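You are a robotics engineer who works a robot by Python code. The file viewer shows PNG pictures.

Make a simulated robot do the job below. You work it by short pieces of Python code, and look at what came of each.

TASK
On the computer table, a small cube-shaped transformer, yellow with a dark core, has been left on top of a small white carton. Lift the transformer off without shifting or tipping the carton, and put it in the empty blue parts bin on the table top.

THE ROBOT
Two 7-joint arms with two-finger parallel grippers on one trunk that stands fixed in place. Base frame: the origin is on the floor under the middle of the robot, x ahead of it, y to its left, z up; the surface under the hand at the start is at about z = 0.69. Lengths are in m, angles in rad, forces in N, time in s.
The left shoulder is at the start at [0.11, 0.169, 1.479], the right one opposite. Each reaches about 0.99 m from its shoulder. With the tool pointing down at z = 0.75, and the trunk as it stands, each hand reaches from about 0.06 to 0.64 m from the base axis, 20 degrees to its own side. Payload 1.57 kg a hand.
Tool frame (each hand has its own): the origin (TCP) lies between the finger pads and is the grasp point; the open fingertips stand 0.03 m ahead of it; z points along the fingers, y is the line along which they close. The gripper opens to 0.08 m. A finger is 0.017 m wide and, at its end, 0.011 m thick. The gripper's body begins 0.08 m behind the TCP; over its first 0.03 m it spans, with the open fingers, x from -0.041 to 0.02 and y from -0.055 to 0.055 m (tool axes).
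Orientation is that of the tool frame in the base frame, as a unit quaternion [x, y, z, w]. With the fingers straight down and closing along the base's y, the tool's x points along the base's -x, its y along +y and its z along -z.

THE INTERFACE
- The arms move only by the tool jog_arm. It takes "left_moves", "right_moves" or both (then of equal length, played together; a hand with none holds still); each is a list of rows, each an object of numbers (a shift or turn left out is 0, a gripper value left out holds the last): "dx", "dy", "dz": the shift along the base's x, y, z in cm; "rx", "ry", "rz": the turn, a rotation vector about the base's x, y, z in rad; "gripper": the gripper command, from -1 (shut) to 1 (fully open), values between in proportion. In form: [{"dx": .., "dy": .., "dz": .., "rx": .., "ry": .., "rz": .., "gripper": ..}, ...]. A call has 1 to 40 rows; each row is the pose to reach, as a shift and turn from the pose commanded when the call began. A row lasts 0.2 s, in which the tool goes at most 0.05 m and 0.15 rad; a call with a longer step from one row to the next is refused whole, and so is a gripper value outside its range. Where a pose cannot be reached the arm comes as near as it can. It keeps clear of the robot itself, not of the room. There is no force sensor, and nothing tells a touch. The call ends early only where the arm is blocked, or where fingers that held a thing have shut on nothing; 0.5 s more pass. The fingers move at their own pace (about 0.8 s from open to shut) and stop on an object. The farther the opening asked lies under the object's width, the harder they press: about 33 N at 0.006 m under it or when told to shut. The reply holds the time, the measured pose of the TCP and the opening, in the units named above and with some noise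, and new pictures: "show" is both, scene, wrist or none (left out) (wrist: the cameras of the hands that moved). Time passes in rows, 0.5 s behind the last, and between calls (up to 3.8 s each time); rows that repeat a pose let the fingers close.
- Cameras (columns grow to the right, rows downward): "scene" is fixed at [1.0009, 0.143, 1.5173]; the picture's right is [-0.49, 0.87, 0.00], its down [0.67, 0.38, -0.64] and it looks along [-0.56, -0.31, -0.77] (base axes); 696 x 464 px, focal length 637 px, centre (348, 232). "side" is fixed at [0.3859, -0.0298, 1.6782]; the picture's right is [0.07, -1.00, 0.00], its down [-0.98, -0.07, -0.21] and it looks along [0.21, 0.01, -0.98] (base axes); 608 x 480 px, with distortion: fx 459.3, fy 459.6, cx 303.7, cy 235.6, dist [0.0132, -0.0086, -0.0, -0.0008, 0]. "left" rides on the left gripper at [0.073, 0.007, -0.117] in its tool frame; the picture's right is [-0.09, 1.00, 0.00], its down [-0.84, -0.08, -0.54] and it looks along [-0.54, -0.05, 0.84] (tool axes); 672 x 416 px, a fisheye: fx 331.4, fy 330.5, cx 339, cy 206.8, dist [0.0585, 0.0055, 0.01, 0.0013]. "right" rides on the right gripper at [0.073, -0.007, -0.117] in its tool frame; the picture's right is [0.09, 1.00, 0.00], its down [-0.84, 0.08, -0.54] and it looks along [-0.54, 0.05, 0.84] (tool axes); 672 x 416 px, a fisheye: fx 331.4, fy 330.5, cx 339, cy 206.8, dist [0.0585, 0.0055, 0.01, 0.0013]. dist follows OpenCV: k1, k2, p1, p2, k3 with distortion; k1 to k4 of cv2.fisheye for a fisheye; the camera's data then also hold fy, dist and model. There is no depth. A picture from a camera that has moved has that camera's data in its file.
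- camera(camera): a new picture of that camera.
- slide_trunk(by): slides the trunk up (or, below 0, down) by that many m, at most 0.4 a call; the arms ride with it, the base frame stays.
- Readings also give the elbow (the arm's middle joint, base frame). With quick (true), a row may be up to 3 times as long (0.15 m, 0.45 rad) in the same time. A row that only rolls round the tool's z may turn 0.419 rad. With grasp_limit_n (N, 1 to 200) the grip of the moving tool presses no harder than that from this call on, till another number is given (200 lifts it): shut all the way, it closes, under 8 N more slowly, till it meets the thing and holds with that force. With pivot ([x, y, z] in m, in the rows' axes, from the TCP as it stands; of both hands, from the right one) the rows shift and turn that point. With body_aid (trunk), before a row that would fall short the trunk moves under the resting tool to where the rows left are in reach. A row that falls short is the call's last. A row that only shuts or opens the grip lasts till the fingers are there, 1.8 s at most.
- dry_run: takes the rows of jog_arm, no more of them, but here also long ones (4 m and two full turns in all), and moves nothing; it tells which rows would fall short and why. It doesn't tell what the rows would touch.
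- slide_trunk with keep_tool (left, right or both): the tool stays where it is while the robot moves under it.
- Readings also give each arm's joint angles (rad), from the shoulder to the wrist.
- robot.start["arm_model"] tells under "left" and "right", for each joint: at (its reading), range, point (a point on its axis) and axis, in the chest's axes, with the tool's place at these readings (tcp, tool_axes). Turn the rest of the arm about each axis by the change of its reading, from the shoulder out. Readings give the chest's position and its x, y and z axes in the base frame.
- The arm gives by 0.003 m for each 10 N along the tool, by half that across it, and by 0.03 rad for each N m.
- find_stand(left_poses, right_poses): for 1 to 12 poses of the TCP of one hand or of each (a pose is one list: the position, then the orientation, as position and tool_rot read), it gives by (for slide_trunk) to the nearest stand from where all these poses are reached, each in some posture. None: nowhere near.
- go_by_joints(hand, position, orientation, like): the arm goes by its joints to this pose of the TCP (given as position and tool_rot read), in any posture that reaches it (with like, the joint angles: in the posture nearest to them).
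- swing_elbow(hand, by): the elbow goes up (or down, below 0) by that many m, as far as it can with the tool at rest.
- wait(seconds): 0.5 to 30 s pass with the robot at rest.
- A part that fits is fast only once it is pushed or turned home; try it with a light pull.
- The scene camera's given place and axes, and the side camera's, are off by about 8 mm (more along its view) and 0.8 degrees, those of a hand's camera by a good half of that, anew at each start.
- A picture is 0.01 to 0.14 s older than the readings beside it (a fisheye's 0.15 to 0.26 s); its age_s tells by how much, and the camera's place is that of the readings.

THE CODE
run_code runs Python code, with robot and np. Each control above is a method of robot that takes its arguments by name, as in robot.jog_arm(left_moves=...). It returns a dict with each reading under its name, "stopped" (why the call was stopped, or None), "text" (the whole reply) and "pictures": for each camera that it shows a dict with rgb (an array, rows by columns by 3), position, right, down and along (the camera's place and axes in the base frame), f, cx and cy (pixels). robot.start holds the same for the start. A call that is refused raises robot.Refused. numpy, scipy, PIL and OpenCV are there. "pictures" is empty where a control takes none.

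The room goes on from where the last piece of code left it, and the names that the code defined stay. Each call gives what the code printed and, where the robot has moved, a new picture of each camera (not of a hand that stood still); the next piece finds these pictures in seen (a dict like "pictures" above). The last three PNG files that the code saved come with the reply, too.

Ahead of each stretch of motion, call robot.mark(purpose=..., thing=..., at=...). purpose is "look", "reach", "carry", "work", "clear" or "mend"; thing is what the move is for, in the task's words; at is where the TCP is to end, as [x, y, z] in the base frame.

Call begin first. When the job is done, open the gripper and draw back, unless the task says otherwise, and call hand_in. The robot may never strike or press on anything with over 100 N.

Request:
begin()

```text
The code runs in /workdir/runs/start0.
t: 0.0
left_position: [0.6941, 0.1657, 1.0654]
left_tool_rot: [0.0, 1.0, 0.0, -0.001]
left_gripper_width: 0.0802
left_joint angles: [0.646, 0.541, -0.438, 0.026, 0.042, -0.569, 0.236]
left_elbow: [0.5007, 0.2128, 1.3411]
right_position: [0.6429, -0.3528, 1.0676]
right_tool_rot: [0.001, 1.0, 0.0, -0.001]
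right_gripper_width: 0.0801
right_joint angles: [1.098, 0.618, -0.524, -0.052, 0.246, -0.503, -0.082]
right_elbow: [0.4509, -0.3367, 1.3749]
trunk travel left (down, up): [-0.793, 0.097]
chest position: [0.0063, -0.0003, 1.3931]
chest axes: [[1.0, 0.0, -0.0034], [0.0, 1.0, 0.0005], [0.0034, -0.0005, 1.0]]
at 0 s; pictures: scene, right, left, side
```

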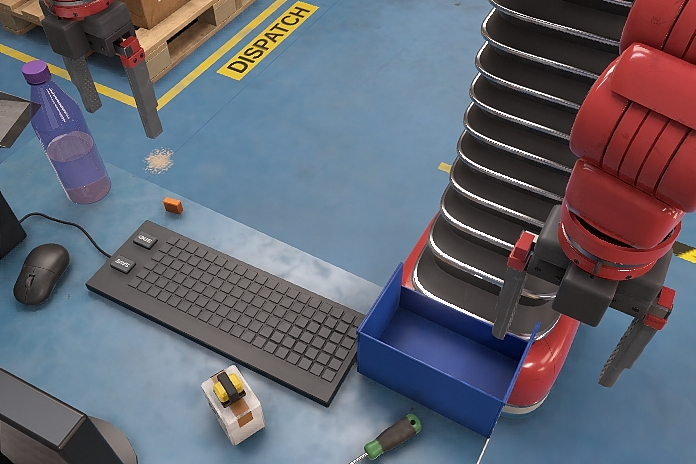

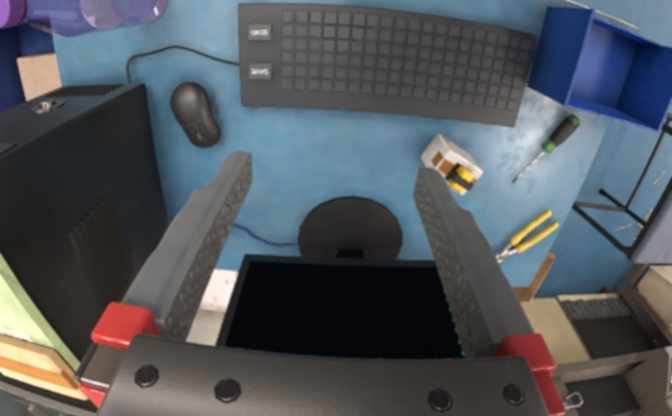

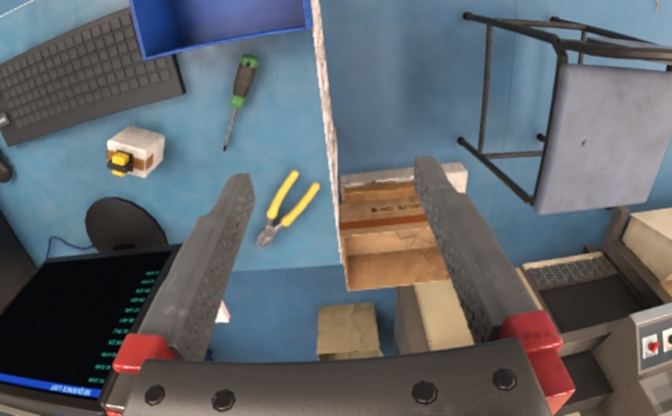

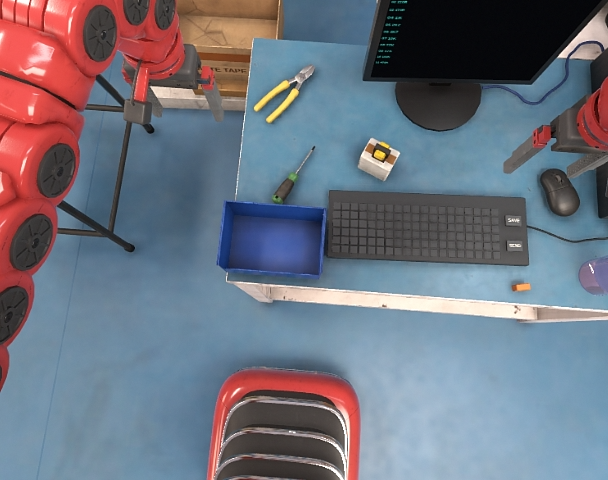

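```python
import cv2
from PIL import Image
S=robot.start
print(S.keys())
print(S['arm_model'])
P=S['pictures']
for k,p in P.items():
    print(k,{a:b for a,b in p.items() if a!='rgb'})
def crop(p,box,s,name):
    x0,y0,x1,y1=box
    im=Image.fromarray(p['rgb']).crop(box).resize(((x1-x0)*s,(y1-y0)*s),Image.BICUBIC)
    im.save(name)
crop(P['scene'],(185,355,285,455),9,'a.png')
crop(P['side'],(345,125,415,195),13,'b.png')
crop(P['left'],(95,115,175,195),11,'c.png')
```

```text
dict_keys(['stopped', 'text', 't', 'left_position', 'left_tool_rot', 'left_gripper_width', 'left_joint angles', 'left_elbow', 'right_position', 'right_tool_rot', 'right_gripper_width', 'right_joint angles', 'right_elbow', 'trunk travel left (down, up)', 'chest position', 'chest axes', 'pictures', 'arm_model'])
{'left': {'at': [0.6463, 0.54175, -0.43843, 0.02566, 0.04224, -0.56863, 0.23579], 'range': [[-2.46091, 2.46091], [-0.41888, 0.64577], [-0.62832, 0.62832], [-0.29671, 0.64577], [-2.86234, 2.86234], [-0.68068, 0.68068], [-3.00197, 3.00197]], 'point': [[0.105, 0.1701, 0.0858], [0.1698, 0.2185, -0.0752], [0.272, 0.265, -0.0689], [0.4953, 0.212, -0.0513], [0.5508, 0.1987, -0.0432], [0.6846, 0.1666, -0.1077], [0.685, 0.1665, -0.1677]], 'axis': [[-0.0034, 0.0005, 1.0], [1.8068, -2.3949, 0.0073], [-0.094, -0.0648, 1.9967], [-0.9102, -3.8914, -0.1692], [-0.9627, 0.2313, -0.1404], [-0.7006, -2.9171, -0.0015], [-0.0059, 0.0009, 1.0]], 'slides': [False, False, False, False, False, False, False], 'tcp': [0.6859, 0.1664, -0.3227], 'tool_axes': [[-1.0, -0.0001, -0.0059], [-0.0001, 1.0, -0.0009], [0.0059, -0.0009, -1.0]]}, 'right': {'at': [1.09746, 0.6182, -0.52447, -0.05149, 0.24574, -0.50318, -0.08151], 'range': [[-2.46091, 2.46091], [-0.41888, 0.64577], [-0.62832, 0.62832], [-0.29671, 0.64577], [-2.86234,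 2.86234], [-0.68068, 0.68068], [-3.00197, 3.00197]], 'point': [[0.105, -0.1687, 0.086], [0.1455, -0.2468, -0.0646], [0.218, -0.3255, -0.0343], [0.4471, -0.337, -0.0185], [0.5044, -0.3417, -0.0217], [0.6353, -0.3524, -0.1057], [0.6356, -0.3524, -0.1657]], 'axis': [[0.0034, -0.0005, -1.0], [-2.6703, -1.3674, -0.0084], [0.2618, -0.4994, -1.9189], [-0.2614, -3.8713, 0.9719], [0.9951, -0.0813, -0.0563], [-0.2444, -2.99, 0.0003], [0.0048, -0.0005, -1.0]], 'slides': [False, False, False, False, False, False, False], 'tcp': [0.6363, -0.3525, -0.3207], 'tool_axes': [[-1.0, 0.0, -0.0048], [0.0, 1.0, -0.0005], [0.0048, -0.0005, -1.0]]}}
scene {'position': array([1.0009, 0.143 , 1.5173]), 'right': array([-0.4887,  0.8724,  0.    ]), 'down': array([ 0.6702,  0.3754, -0.6402]), 'along': array([-0.5585, -0.3129, -0.7682]), 'f': 637.4, 'cx': 348.0, 'cy': 232.0, 'age_s': 0.093}
right {'position': array([ 0.5701, -0.3605,  1.1873]), 'right': array([-0.0918,  0.9957, -0.0011]), 'down': array([0.8373, 0.0778, 0.5413]), 'along': array([ 0.539 ,  0.0487, -0.8409]), 'f': 331.4, 'cx': 339.0, 'cy': 206.8, 'fy': 330.5, 'dist': array([0.0585, 0.0055, 0.01  , 0.0013]), 'model': 'fisheye', 'age_s': 0.224}
left {'position': array([0.6212, 0.1724, 1.1834]), 'right': array([0.0917, 0.9958, 0.0017]), 'down': array([ 0.8369, -0.078 ,  0.5418]), 'along': array([ 0.5396, -0.0483, -0.8405]), 'f': 331.4, 'cx': 339.0, 'cy': 206.8, 'fy': 330.5, 'dist': array([0.0585, 0.0055, 0.01  , 0.0013]), 'model': 'fisheye', 'age_s': 0.171}
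side {'position': array([ 0.3859, -0.0298,  1.6782]), 'right': array([ 0.0716, -0.9974,  0.    ]), 'down': array([-0.9758, -0.0701, -0.2073]), 'along': array([ 0.2067,  0.0148, -0.9783]), 'f': 459.3, 'cx': 303.7, 'cy': 235.6, 'fy': 459.6, 'dist': array([ 0.0132, -0.0086, -0.    , -0.0008,  0.    ]), 'model': 'radial', 'age_s': 0.112}
at 0 s; pictures: a.png, b.png, c.png
```

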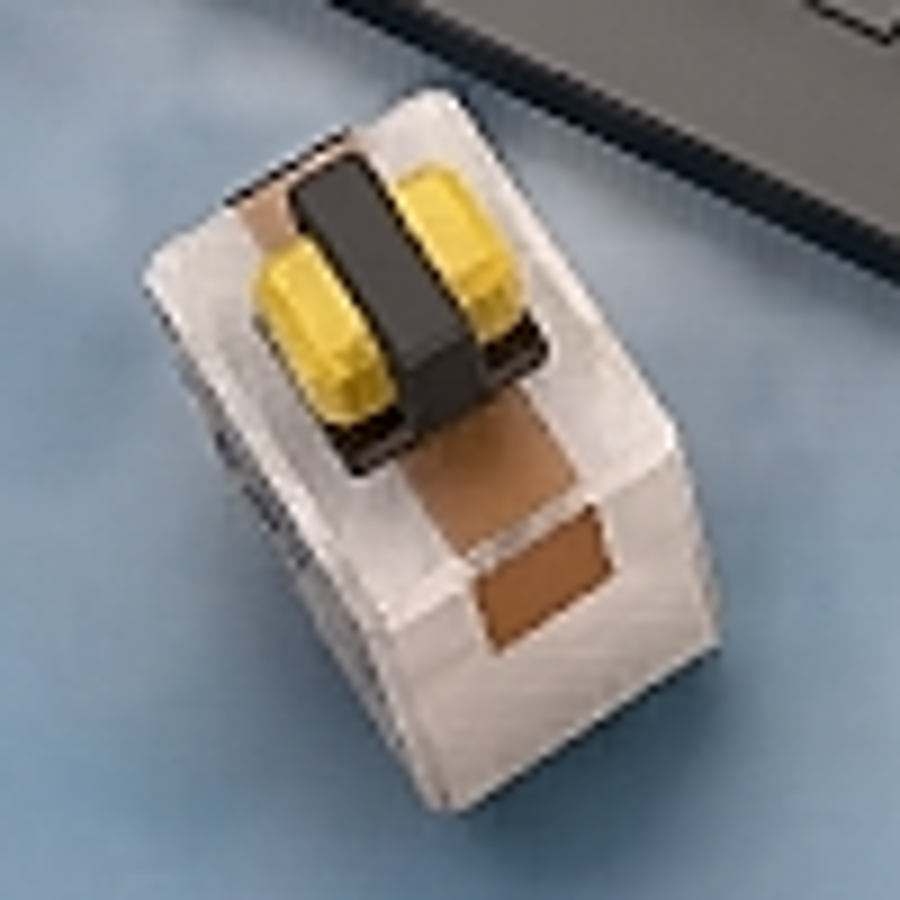

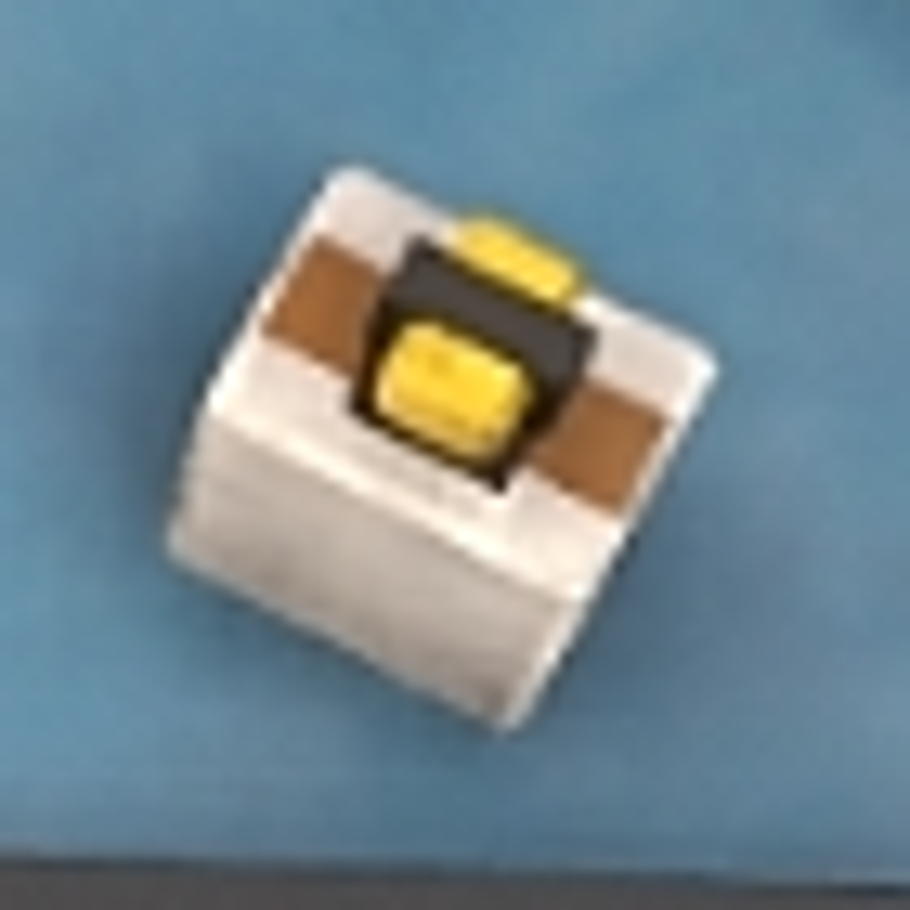

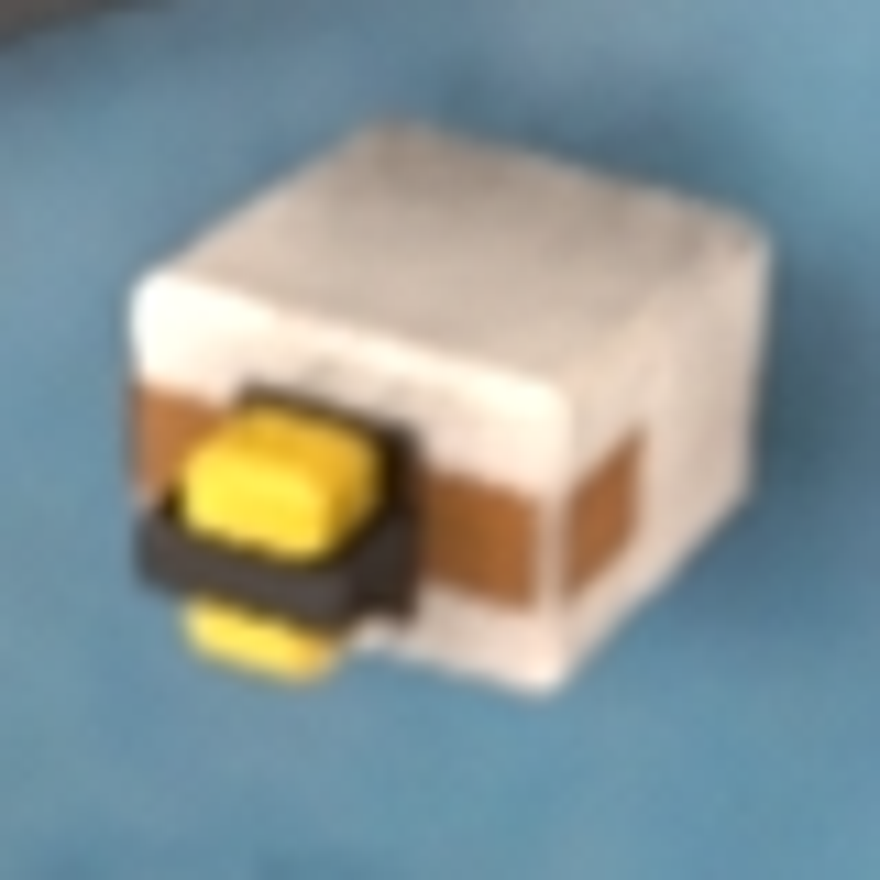

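```python
crop(P['right'],(412,125,492,205),11,'a.png')
crop(P['side'],(205,185,345,295),7,'b.png')
crop(P['scene'],(340,250,560,464),4,'c.png')
```

```text
at 0 s; pictures: a.png, b.png, c.png
```

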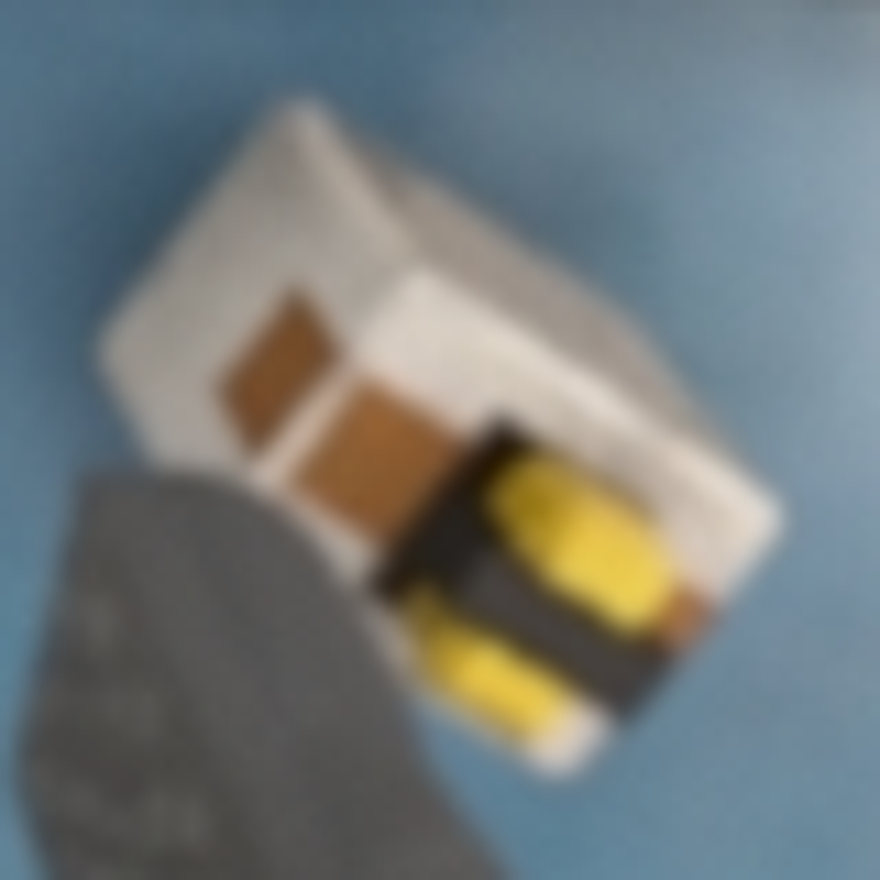

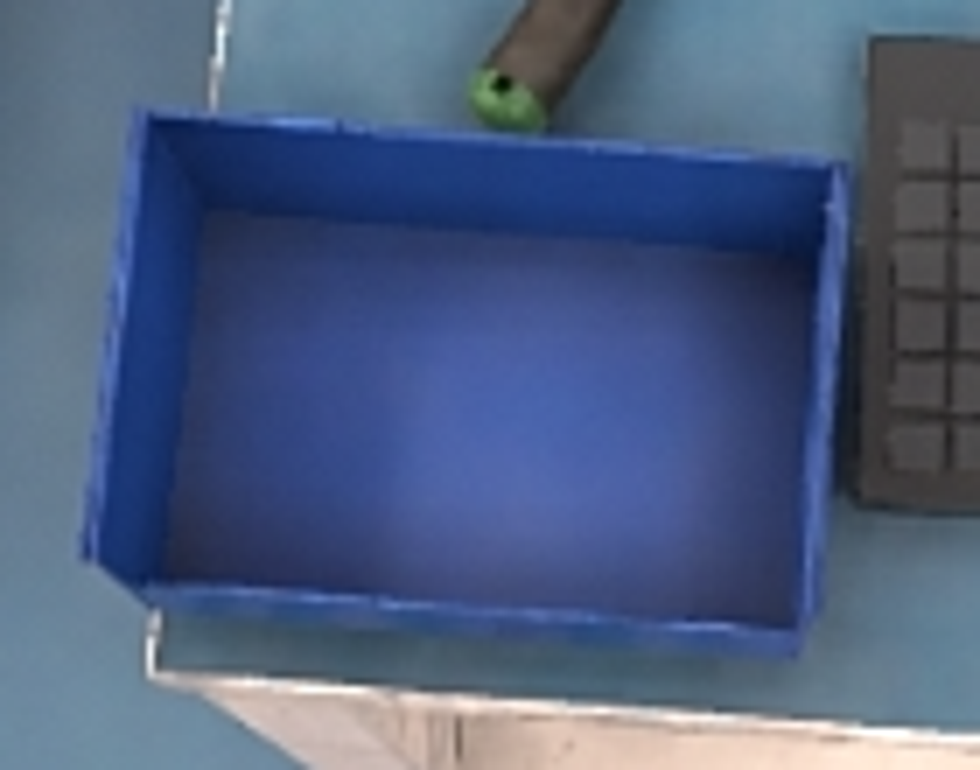

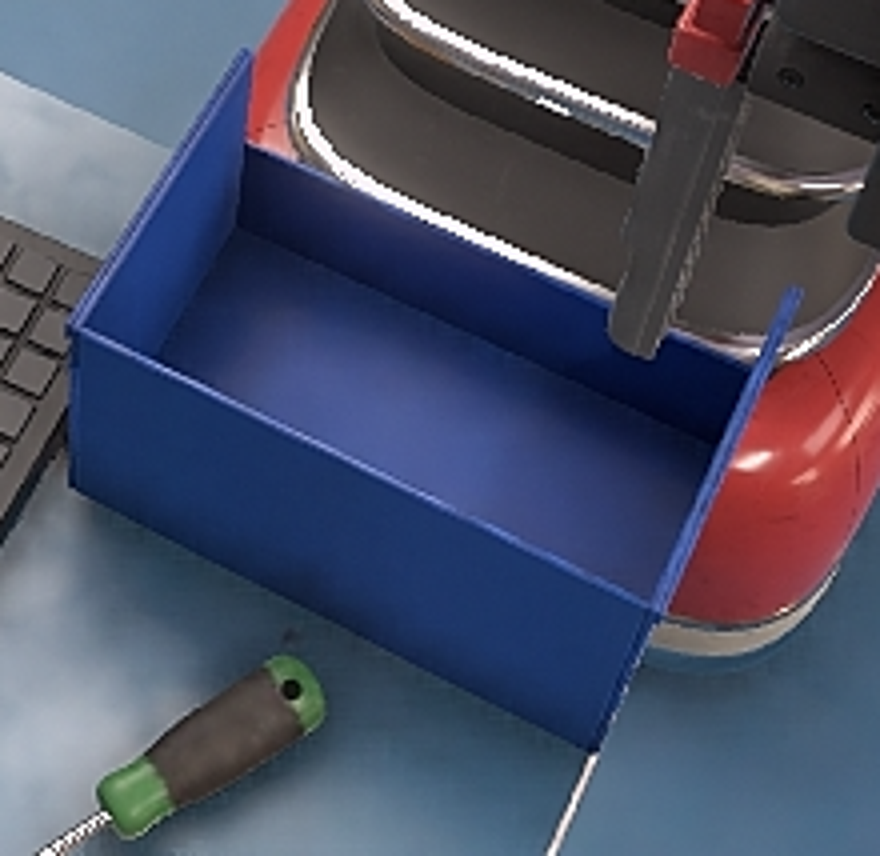

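```python
from scipy.spatial.transform import Rotation as Rot
from scipy.optimize import least_squares
def camR(p):
    M=np.array([p['right'],p['down'],p['along']]).T
    u,_,vt=np.linalg.svd(M); return u@vt
def proj(p,X,d=None):
    R=camR(p); c=np.array(p['position'],float)
    if d is not None:
        c=c+R@d[:3]; R=R@Rot.from_rotvec(d[3:]).as_matrix()
    Y=(np.atleast_2d(X)-c)@R
    K=np.array([[p['f'],0,p['cx']],[0,p.get('fy',p['f']),p['cy']],[0,0,1.]])
    if p.get('model')=='fisheye':
        uv,_=cv2.fisheye.projectPoints(Y.reshape(-1,1,3),np.zeros(3),np.zeros(3),K,np.array(p['dist'],float))
    else:
        uv,_=cv2.projectPoints(Y.reshape(-1,1,3),np.zeros(3),np.zeros(3),K,np.array(p.get('dist',np.zeros(5)),float))
    return uv.reshape(-1,2)
def tri(obs,D=None,PP=None):
    PP=PP or P
    f=lambda X: np.concatenate([proj(PP[k],X,None if D is None else D[k])[0]-np.array(uv) for k,uv in obs.items()])
    r=least_squares(f,[0.7,-0.1,0.75]); return r.x,r.fun
def C(x0,y0,s): return lambda X,Y:(x0+X/s-0.5,y0+Y/s-0.5)
sc=C(185,355,9); sd=C(345,125,13); lf=C(95,115,11); rt=C(412,125,11)
sdb=C(205,185,7); scb=C(340,250,4)
pts={
'c++':dict(side=sd(345,162),scene=sc(385,625),left=lf(550,692),right=rt(565,782)),
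'c+-':dict(side=sd(722,362),scene=sc(142,275)),
'c--':dict(side=sd(578,603),scene=sc(440,85),left=lf(133,278),right=rt(420,265)),
'c-+':dict(side=sd(205,405),scene=sc(678,440),left=lf(568,395),right=rt(787,515)),
'b-+':dict(side=sd(167,548),scene=sc(720,640),left=lf(770,230)),
'b--':dict(side=sd(510,735),left=lf(390,112),right=rt(298,95)),
'b++':dict(scene=sc(450,815),left=lf(752,495)),
'core':dict(side=sd(500,307),scene=sc(383,262),left=lf(243,575),right=rt(565,640)),
'bin+-':dict(side=sdb(843,163),scene=scb(75,327)),
'bin++':dict(side=sdb(140,110),scene=scb(660,615)),
'bin-+':dict(side=sdb(88,558),scene=scb(795,290)),
'bin--':dict(side=sdb(812,610),scene=scb(245,50)),
'lip--':dict(side=sdb(800,630),scene=scb(247,146)),
'hole':dict(side=sdb(502,80),scene=scb(291,689),left=(247.5,65.5),right=(571.5,121.5)),
'kb++':dict(side=(329,190),scene=(328,403),left=(185,92),right=(515,125.5)),
'kb+-':dict(side=(525.5,197.5),scene=(86,283.5),right=(241.5,105.5)),
'kb--':dict(side=(528.5,264),scene=(146.5,220),right=(238.5,3.5)),
'save':dict(side=(513,220),scene=(122,263),right=(259.5,72)),
}
for n,o in pts.items():
    X,r=tri(o); print(n,X.round(4),r.round(1))
cams=['scene','side','left','right']
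sig={'scene':[.005,.005,.008,.008,.008,.008],'side':[.005,.005,.008,.008,.008,.008],'left':[.003,.003,.004,.005,.005,.005],'right':[.003,.003,.004,.005,.005,.005]}
names=list(pts)
def res(v):
    D={k:v[6*i:6*i+6] for i,k in enumerate(cams)}
    X=v[24:].reshape(-1,3); r=[]
    for n,x in zip(names,X):
        for k,uv in pts[n].items(): r.append((proj(P[k],x,D[k])[0]-uv)/0.7)
    for k in cams: r.append(D[k]/sig[k])
    return np.concatenate(r)
v0=np.concatenate([np.zeros(24)]+[tri(pts[n])[0] for n in names])
r=least_squares(res,v0,loss='soft_l1',x_scale=0.01)
D={k:r.x[6*i:6*i+6] for i,k in enumerate(cams)}
print({k:d.round(4) for k,d in D.items()})
XX={}
for n,o in pts.items():
    X,rr=tri(o,D); XX[n]=X; print(n,X.round(4),rr.round(1))
```

```text
c++ [ 0.7993 -0.1439  0.7702] [ 0.4  0.6 -3.9  1.4 -0.6 -3.2  4.   0.1]
c+- [ 0.7701 -0.2031  0.7684] [-1.1  0.4 -0.7 -0.2]
c-- [ 0.7285 -0.1863  0.7688] [ 1.3  0.  -3.7  0.9  0.3 -4.1  3.   1.1]
c-+ [ 0.7571 -0.1241  0.7687] [ 0.9  0.4 -3.1  1.5 -0.4 -3.3  3.1  0.8]
b-+ [ 0.7581 -0.12    0.713 ] [-1.1 -1.8 -1.  -0.3  0.1 -1.7]
b-- [ 0.7319 -0.1873  0.6997] [ 1.3 -0.9  0.4 -2.2  0.1  1.4]
b++ [ 0.7997 -0.1356  0.7187] [ 0.   0.1 -0.1 -0. ]
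core [ 0.7648 -0.1649  0.7967] [-0.   0.5 -4.   1.2 -0.5 -3.3  3.3  0.4]
bin+- [ 0.6264 -0.0526  0.8135] [-0.7  0.2 -0.5 -0.1]
bin++ [0.6278 0.1442 0.8132] [-0.7  0.1 -0.4 -0.1]
bin-+ [0.5014 0.1434 0.814 ] [-0.1  0.  -0.1 -0. ]
bin-- [ 0.5013 -0.0534  0.8144] [-0.  0. -0. -0.]
lip-- [ 0.5018 -0.0497  0.7604] [-1.1  0.2 -0.8 -0.2]
hole [0.6685 0.0448 0.7213] [ 2.5  1.5 -5.2  2.7  1.3 -4.9  4.8  2.5]
kb++ [ 0.6941 -0.0636  0.7145] [ 0.1  0.5 -2.6  1.5 -0.5 -2.7  2.2  0.8]
kb+- [ 0.7059 -0.489   0.7159] [-0.7  1.  -3.4 -0.6  2.3 -1.4]
kb-- [ 0.5607 -0.4943  0.7139] [ 0.2  0.9 -3.   0.1  2.1 -1.1]
save [ 0.6531 -0.4603  0.7238] [ 0.6  0.2 -2.9  0.1  2.4 -1.7]
{'scene': array([-0.0012,  0.0029, -0.0015, -0.0008, -0.006 ,  0.0089]), 'side': array([ 0.0026,  0.0002,  0.0047,  0.001 ,  0.0023, -0.0023]), 'left': array([ 0.0005, -0.0016, -0.0028,  0.0022, -0.0004,  0.0012]), 'right': array([ 0.    ,  0.0011, -0.0002, -0.0013,  0.0016,  0.0021])}
c++ [ 0.8021 -0.1472  0.7682] [ 0.1 -0.  -0.3  0.3 -0.3  0.2  0.5 -0.6]
c+- [ 0.7745 -0.2103  0.7628] [ 0.1 -0.1  0.1  0. ]
c-- [ 0.7305 -0.1889  0.7676] [ 0.8 -0.3  0.1 -0.5  0.8 -0.5 -0.   0.4]
c-+ [ 0.7594 -0.1271  0.7667] [ 0.3 -0.1  0.6  0.1 -0.1  0.2 -0.2  0. ]
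b-+ [ 0.7608 -0.1288  0.6997] [ 0.4 -0.3  0.1 -0.1  0.2 -0.1]
b-- [ 0.7305 -0.1874  0.7023] [-0.2 -0.3 -0.1 -0.1 -0.1 -0.1]
b++ [ 0.8024 -0.1476  0.701 ] [ 0.1  0.2 -0.3 -0. ]
core [ 0.7671 -0.1678  0.7954] [-0.5 -0.  -0.3 -0.1  0.   0.2  0.  -0.3]
bin+- [ 0.6297 -0.0582  0.806 ] [-0.1  0.  -0.1 -0. ]
bin++ [0.6312 0.14   0.803 ] [-0.3  0.  -0.2 -0. ]
bin-+ [0.504  0.1395 0.8036] [ 0.1 -0.   0.1  0. ]
bin-- [ 0.504  -0.0587  0.8068] [ 0.3 -0.1  0.2  0. ]
lip-- [ 0.5047 -0.0554  0.7522] [-0.6  0.1 -0.5 -0.1]
hole [0.6704 0.0425 0.7178] [ 1.4  1.4 -1.2  0.6  0.7 -1.   1.4  1.1]
kb++ [ 0.6962 -0.0662  0.712 ] [-0.7  0.3  1.2 -0.2 -0.6  1.1 -1.  -0.1]
kb+- [ 0.7094 -0.4917  0.7166] [-0.7  0.2 -0.4 -0.2 -0.2  0. ]
kb-- [ 0.5638 -0.4956  0.7158] [-0.3  0.3 -0.  -0.2 -0.1  0.3]
save [ 0.6564 -0.4624  0.7249] [ 0.4 -0.5  0.2  0.1  0.  -0.3]
at 0 s; pictures: none, as the robot has not moved
```

```python
crop(P['scene'],(0,340,160,464),6,'a.png')
crop(P['side'],(345,0,608,150),4,'b.png')
crop(P['left'],(0,180,240,416),4,'c.png')
def quat(yaw,tilt=0):
    R=Rot.from_rotvec([0,0,yaw])*Rot.from_rotvec([0,-tilt,0])*Rot.from_quat([0,1,0,0])
    return list(R.as_quat())
for hand in ['right','left']:
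  for yaw in [-25,65,-115]:
    q=quat(np.radians(yaw))
    poses=[[0.767,-0.168,0.80]+q,[0.767,-0.168,0.89]+q,[0.567,0.04,0.89]+q,[0.567,0.04,0.735]+q]
    try:
        r=robot.find_stand(**{hand+'_poses':poses}); print(hand,yaw,r['text'])
    except Exception as e: print(e)
```

```text
right -25 by: None
right 65 by: None
right -115 by: None
left -25 by: None
left 65 by: None
left -115 by: None
at 0 s; pictures: scene, side, a.png, b.png, c.png
```

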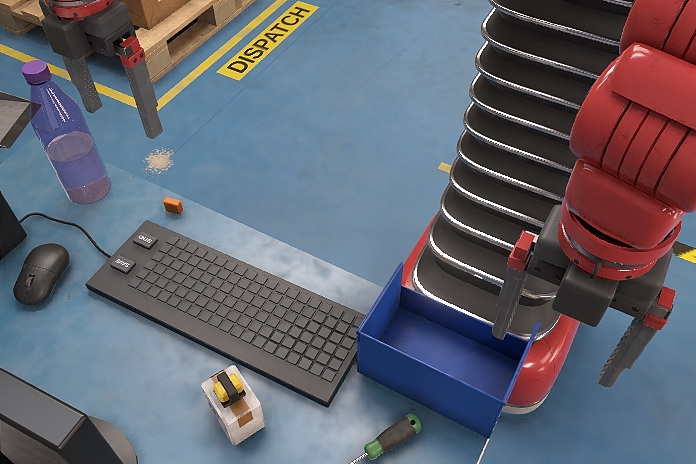

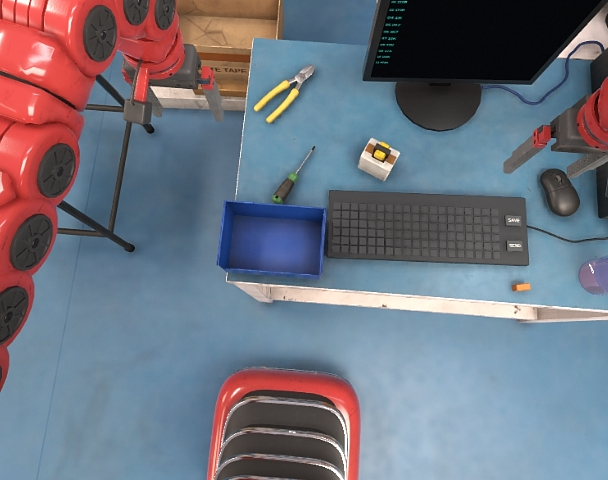

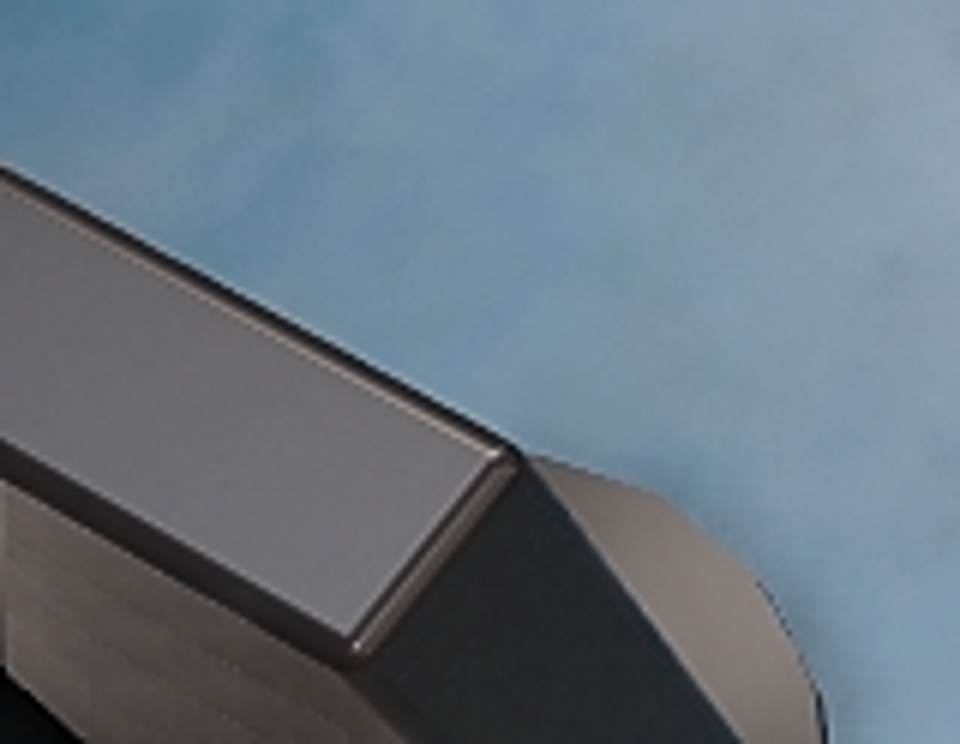

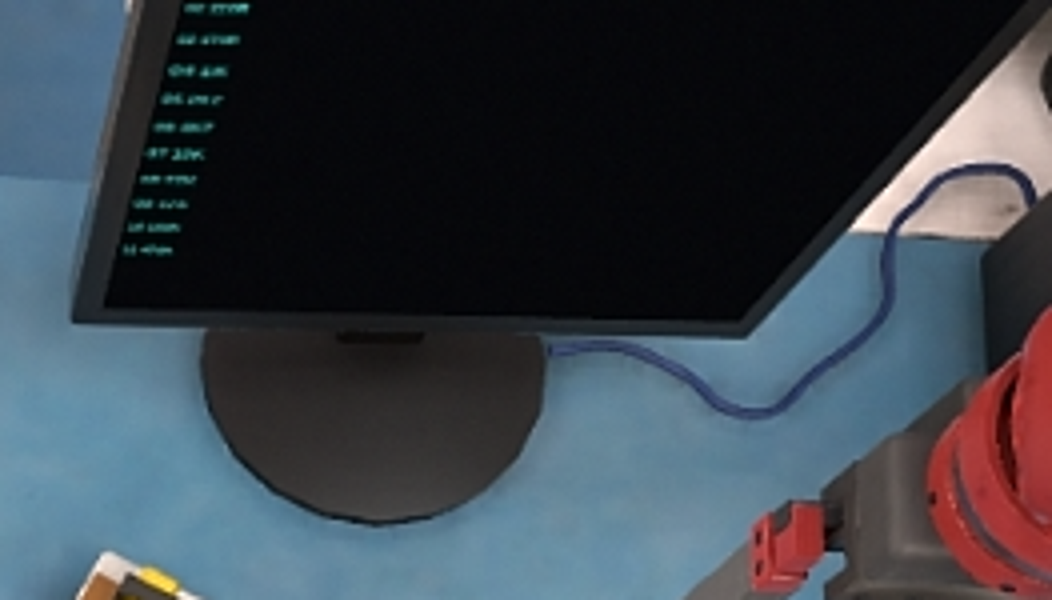

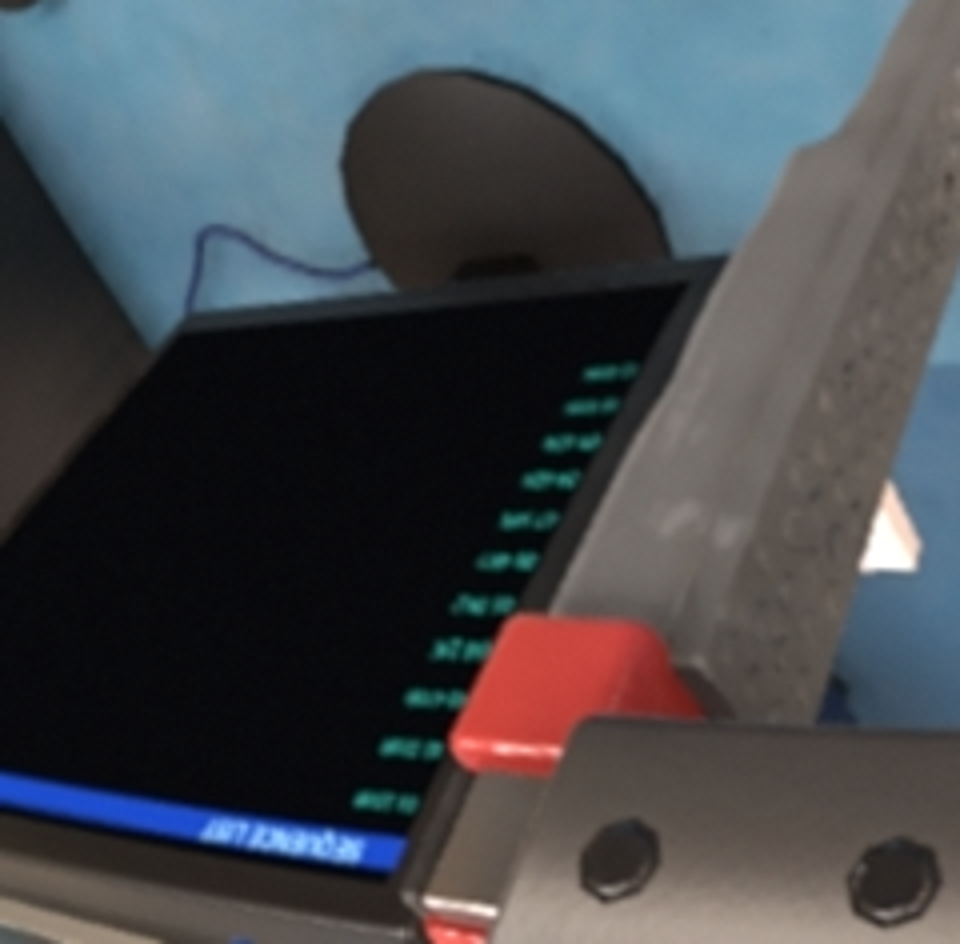

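```python
for n,o in {'m bl':dict(side=(363,80),left=(183,244)),'m br':dict(side=(532,84),left=(46.5,259.5),right=(244,255)),'m top':dict(scene=(86,415),left=(101,402)),
 'bottle cap':dict(scene=(35,68),right=(-5,8)),'pc':dict(side=(591,63),left=(38,268))}.items():
    print(n,*[a.round(3) for a in tri(o,D)])
for hand in ['right','left']:
  for tilt in [0,15,30]:
    out=[]
    for pos in [[0.767,-0.168,0.80],[0.767,-0.168,0.89],[0.567,0.04,0.89],[0.567,0.04,0.735]]:
        q=quat(np.radians(-25),np.radians(tilt))
        r=robot.find_stand(**{hand+'_poses':[pos+q]}); out.append(r['by'])
    print(hand,tilt,out)
print(Rot.from_quat(quat(np.radians(-25),np.radians(15))).as_matrix())
```

```text
m bl [ 0.931 -0.123  0.773] [-0.071 -0.451 -0.114 -0.363]
m br [ 0.949 -0.486  0.775] [ 0.349 -1.31  -0.161 -2.301  0.207  0.682]
m top [ 0.928 -0.127  1.066] [ 0.91   2.157 -3.534  0.432]
bottle cap [ 0.551 -0.636  0.964] [-1.009 -0.976  0.813 -0.285]
pc [ 1.043 -0.655  0.713] [0.227 2.055 0.669 2.356]
right 0 [None, None, -0.1, -0.2]
right 15 [-0.4, -0.3, 0.0, -0.2]
right 30 [-0.3, -0.2, 0.0, -0.2]
left 0 [None, None, 0.0, -0.2]
left 15 [None, None, 0.0, -0.1]
left 30 [-0.4, -0.3, 0.0, -0.1]
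[[-8.75426098e-01  4.22618262e-01  2.34569716e-01]
 [ 4.08217894e-01  9.06307787e-01 -1.09381655e-01]
 [-2.58819045e-01  1.38777878e-17 -9.65925826e-01]]
at 0 s; pictures: scene, side
```

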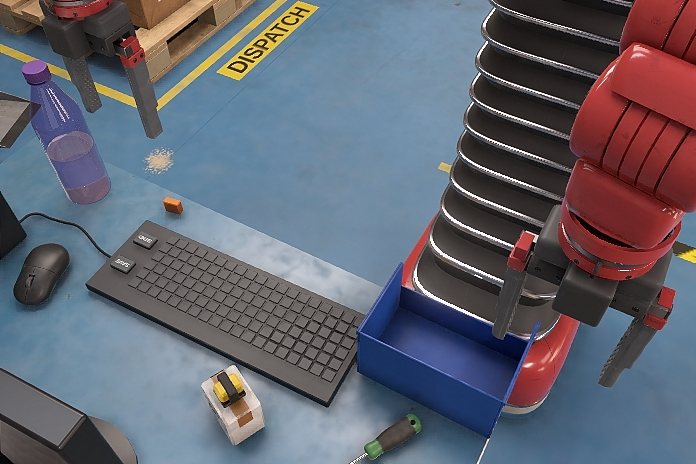

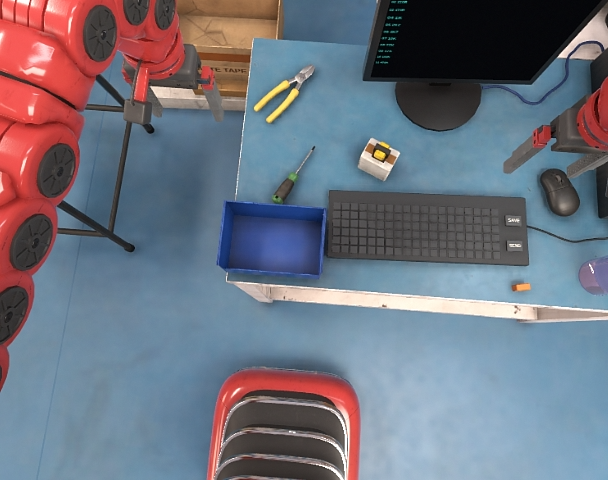

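```python
AM=S['arm_model']; chest0=np.array(S['chest position']); Rc=np.array(S['chest axes']).T
def fk(hand,q,dz=0):
    m=AM[hand]; R=np.eye(3); t=np.zeros(3); pts=[]
    for i in range(7):
        p=np.array(m['point'][i]); a=np.array(m['axis'][i])
        pts.append(R@p+t)
        Ri=Rot.from_rotvec(a*(q[i]-m['at'][i])).as_matrix()
        t=t+R@(p-Ri@p); R=R@Ri
    tcp=R@np.array(m['tcp'])+t; Rt=R@np.array(m['tool_axes']).T
    W=lambda x: Rc@x+chest0+[0,0,dz]
    return W(tcp),Rc@Rt,np.array([W(p) for p in pts])
def ik(hand,pos,qt,dz,q0=None):
    m=AM[hand]; rg=np.array(m['range']); q0=np.array(m['at'] if q0 is None else q0)
    Rd=Rot.from_quat(qt); mid=rg.mean(1); hw=(rg[:,1]-rg[:,0])/2
    def f(q):
        p,R,_=fk(hand,q,dz)
        return np.concatenate([(p-pos)*100,(Rot.from_matrix(R)*Rd.inv()).as_rotvec()*30,0.05*(q-q0)/hw,0.1*((q-mid)/hw)**4])
    r=least_squares(f,np.clip(q0,rg[:,0]+.021,rg[:,1]-.021),bounds=(rg[:,0]+.02,rg[:,1]-.02))
    return r.x,np.linalg.norm(r.fun[:3])*10,np.linalg.norm(r.fun[3:6])/30
np.set_printoptions(suppress=True,linewidth=170)
for dz in [-0.2,-0.24,-0.28,-0.32]:
    for tilt in [15,20,25,30]:
        q,e,er=ik('right',[0.76,-0.165,0.80],quat(np.radians(-25),np.radians(tilt)),dz)
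        q2,e2,er2=ik('right',[0.56,0.03,0.735],quat(np.radians(0),np.radians(tilt)),dz,q)
        print(dz,tilt,q.round(2),round(e,1),round(er,3),'|',q2.round(2),round(e2,1),fk('right',q2,dz)[2][3].round(2))
    q,e,er=ik('left',S['left_position'],[0,1,0,0],dz); print('  left keep',q.round(2),e,er)
    q,e,er=ik('right',S['right_position'],[0,1,0,0],dz); print('  right keep',q.round(2),e,er)
```

```text
-0.2 15 [ 0.47  0.49 -0.36  0.02 -0.23 -0.46  0.69] 0.0 0.0 | [ 0.11  0.57 -0.52 -0.27 -0.21 -0.14  1.12] 0.0 [0.45 0.02 1.14]
-0.2 20 [ 0.54  0.5  -0.43 -0.01 -0.3  -0.41  0.8 ] 0.0 0.0 | [ 0.15  0.57 -0.61 -0.28 -0.49 -0.13  1.52] 2.3 [0.42 0.03 1.13]
-0.2 25 [ 0.54  0.52 -0.45 -0.06 -0.36 -0.35  0.94] 0.0 0.0 | [ 0.13  0.56 -0.61 -0.28 -0.67 -0.14  1.71] 14.6 [0.42 0.04 1.13]
-0.2 30 [ 0.5   0.54 -0.46 -0.11 -0.46 -0.29  1.1 ] 0.0 0.0 | [ 0.1   0.54 -0.61 -0.28 -0.89 -0.16  1.93] 27.3 [0.41 0.04 1.12]
  left keep [-0.3   0.63  0.21  0.05 -0.16 -0.66 -0.18] 48.5615321881724 0.07356624973979262
  right keep [ 1.15  0.63 -0.49  0.1   0.35 -0.66 -0.01] 73.68631346514597 0.1298927675321086
-0.24 15 [ 0.54  0.52 -0.4   0.02 -0.18 -0.48  0.71] 0.0 0.0 | [ 0.13  0.63 -0.53 -0.28  0.13 -0.15  0.82] 3.2 [0.44 0.02 1.14]
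-0.24 20 [ 0.6   0.53 -0.47 -0.01 -0.22 -0.44  0.81] 0.0 0.0 | [ 0.16  0.63 -0.61 -0.28 -0.04 -0.14  1.1 ] 6.3 [0.42 0.03 1.13]
-0.24 25 [ 0.58  0.57 -0.49 -0.06 -0.24 -0.37  0.92] 0.0 0.0 | [ 0.13  0.62 -0.61 -0.28 -0.17 -0.13  1.25] 15.6 [0.41 0.04 1.13]
-0.24 30 [ 0.52  0.59 -0.47 -0.12 -0.31 -0.3   1.05] 0.0 0.0 | [ 0.1   0.61 -0.61 -0.28 -0.36 -0.14  1.45] 27.3 [0.41 0.05 1.12]
  left keep [-0.32  0.63  0.22  0.07 -0.18 -0.66 -0.19] 77.1257500263168 0.1339858028802991
  right keep [ 1.17  0.63 -0.49  0.11  0.38 -0.66 -0.  ] 98.23683545099956 0.19923760463822834
-0.28 15 [ 0.58  0.54 -0.44  0.04 -0.13 -0.52  0.72] 0.0 0.0 | [ 0.    0.63 -0.41 -0.28  0.07 -0.18  0.76] 34.5 [0.46 0.03 1.11]
-0.28 20 [ 0.67  0.55 -0.51  0.02 -0.18 -0.49  0.8 ] 0.0 0.0 | [ 0.06  0.63 -0.52 -0.28 -0.06 -0.15  1.03] 39.1 [0.43 0.04 1.1 ]
-0.28 25 [ 0.68  0.59 -0.54 -0.03 -0.16 -0.42  0.89] 0.0 0.0 | [ 0.11  0.63 -0.61 -0.28 -0.25 -0.14  1.34] 40.9 [0.41 0.04 1.09]
-0.28 30 [ 0.61  0.63 -0.54 -0.1  -0.17 -0.34  0.99] 0.0 0.0 | [ 0.08  0.63 -0.61 -0.28 -0.35 -0.15  1.47] 43.5 [0.4  0.05 1.09]
  left keep [-0.37  0.63  0.24  0.09 -0.21 -0.66 -0.21] 102.86822577606262 0.20466573868441465
  right keep [ 1.19  0.63 -0.48  0.13  0.43 -0.66  0.01] 119.22855729532228 0.2791964699638093
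-0.32 15 [ 0.61  0.56 -0.45  0.06 -0.08 -0.56  0.71] 0.0 0.0 | [ 0.34  0.63 -0.61 -0.13  0.14 -0.37  0.82] 64.6 [ 0.45 -0.03  1.05]
-0.32 20 [ 0.7   0.56 -0.53  0.07 -0.16 -0.55  0.77] 0.0 0.0 | [ 0.24  0.63 -0.61 -0.19  0.   -0.27  0.99] 77.2 [0.43 0.   1.05]
-0.32 25 [ 0.78  0.56 -0.6   0.06 -0.23 -0.52  0.84] 0.0 0.0 | [ 0.01  0.63 -0.53 -0.28 -0.28 -0.16  1.31] 73.0 [0.42 0.06 1.06]
-0.32 30 [ 0.76  0.63 -0.61 -0.02 -0.13 -0.43  0.94] 2.5 0.005 | [ 0.05  0.63 -0.61 -0.28 -0.45 -0.16  1.58] 73.1 [0.39 0.06 1.05]
  left keep [-0.42  0.63  0.26  0.11 -0.26 -0.66 -0.23] 125.33771753729717 0.28462433559611566
  right keep [ 1.23  0.63 -0.48  0.15  0.49 -0.66  0.04] 136.73527136601922 0.36595243601849675
at 0 s; pictures: none, as the robot has not moved
```

```python
qr=np.array(AM['right']['at'])
for s5 in [1,-1]:
    q=qr.copy(); q[4]*=s5
    p,R,pp=fk('left',q); print(p.round(3),R.round(2).tolist())
print(pp.round(3))
def row(pos,q,p0,q0,g=None):
    d=(np.array(pos)-p0)*100; rv=(Rot.from_quat(q)*Rot.from_quat(q0).inv()).as_rotvec()
    r=dict(dx=float(d[0]),dy=float(d[1]),dz=float(d[2]),rx=float(rv[0]),ry=float(rv[1]),rz=float(rv[2]))
    if g is not None: r['gripper']=float(g)
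    return r
p0=np.array(S['right_position']); q0=S['right_tool_rot']
for dz in [-0.15,-0.2]:
  for tilt in [10,15,20,25]:
    pos=np.array([0.76,-0.165,0.80-dz]); qq=quat(np.radians(-25),np.radians(tilt))
    r=robot.dry_run(right_moves=[row(pos,qq,p0,q0)])
    print(dz,tilt,[np.round(a,2) for a in ik('right',pos,qq,0)],r['text'])
```

```text
[0.624 0.344 1.08 ] [[-1.0, 0.0, 0.0], [0.0, 1.0, 0.0], [-0.0, 0.0, -1.0]]
[0.615 0.484 1.115] [[-1.0, 0.04, -0.03], [0.02, 0.88, 0.47], [0.04, 0.47, -0.88]]
[[0.112 0.17  1.479]
 [0.148 0.241 1.317]
 [0.218 0.324 1.348]
 [0.445 0.329 1.389]
 [0.502 0.334 1.385]
 [0.621 0.383 1.305]
 [0.619 0.411 1.252]]
-0.15 10 [array([ 0.12,  0.44, -0.08,  0.08, -0.12, -0.49,  0.47]), np.float64(4.05), np.float64(0.01)] right hand would fall short: row 1 (row 1: the arm can't take that pose from this posture; short by 0.019 m and 0.035 rad; the last pose is in reach with the trunk moved by -0.05 m; with body_aid the robot looks for a place from which the rows are in reach)
-0.15 15 [array([ 0.32,  0.45, -0.25,  0.04, -0.26, -0.44,  0.63]), np.float64(0.0), np.float64(0.0)] every row is in reach
-0.15 20 [array([ 0.45,  0.45, -0.35,  0.01, -0.38, -0.4 ,  0.76]), np.float64(0.0), np.float64(0.0)] every row is in reach
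-0.15 25 [array([ 0.48,  0.46, -0.4 , -0.03, -0.49, -0.34,  0.92]), np.float64(0.0), np.float64(0.0)] every row is in reach
-0.2 10 [array([ 0.31,  0.49, -0.22,  0.03, -0.14, -0.49,  0.57]), np.float64(0.0), np.float64(0.0)] every row is in reach
-0.2 15 [array([ 0.47,  0.49, -0.36,  0.02, -0.23, -0.46,  0.69]), np.float64(0.0), np.float64(0.0)] every row is in reach
-0.2 20 [array([ 0.54,  0.5 , -0.43, -0.01, -0.3 , -0.41,  0.8 ]), np.float64(0.0), np.float64(0.0)] every row is in reach
-0.2 25 [array([ 0.54,  0.52, -0.45, -0.06, -0.36, -0.35,  0.94]), np.float64(0.0), np.float64(0.0)] every row is in reach
at 0 s; pictures: scene, side
```

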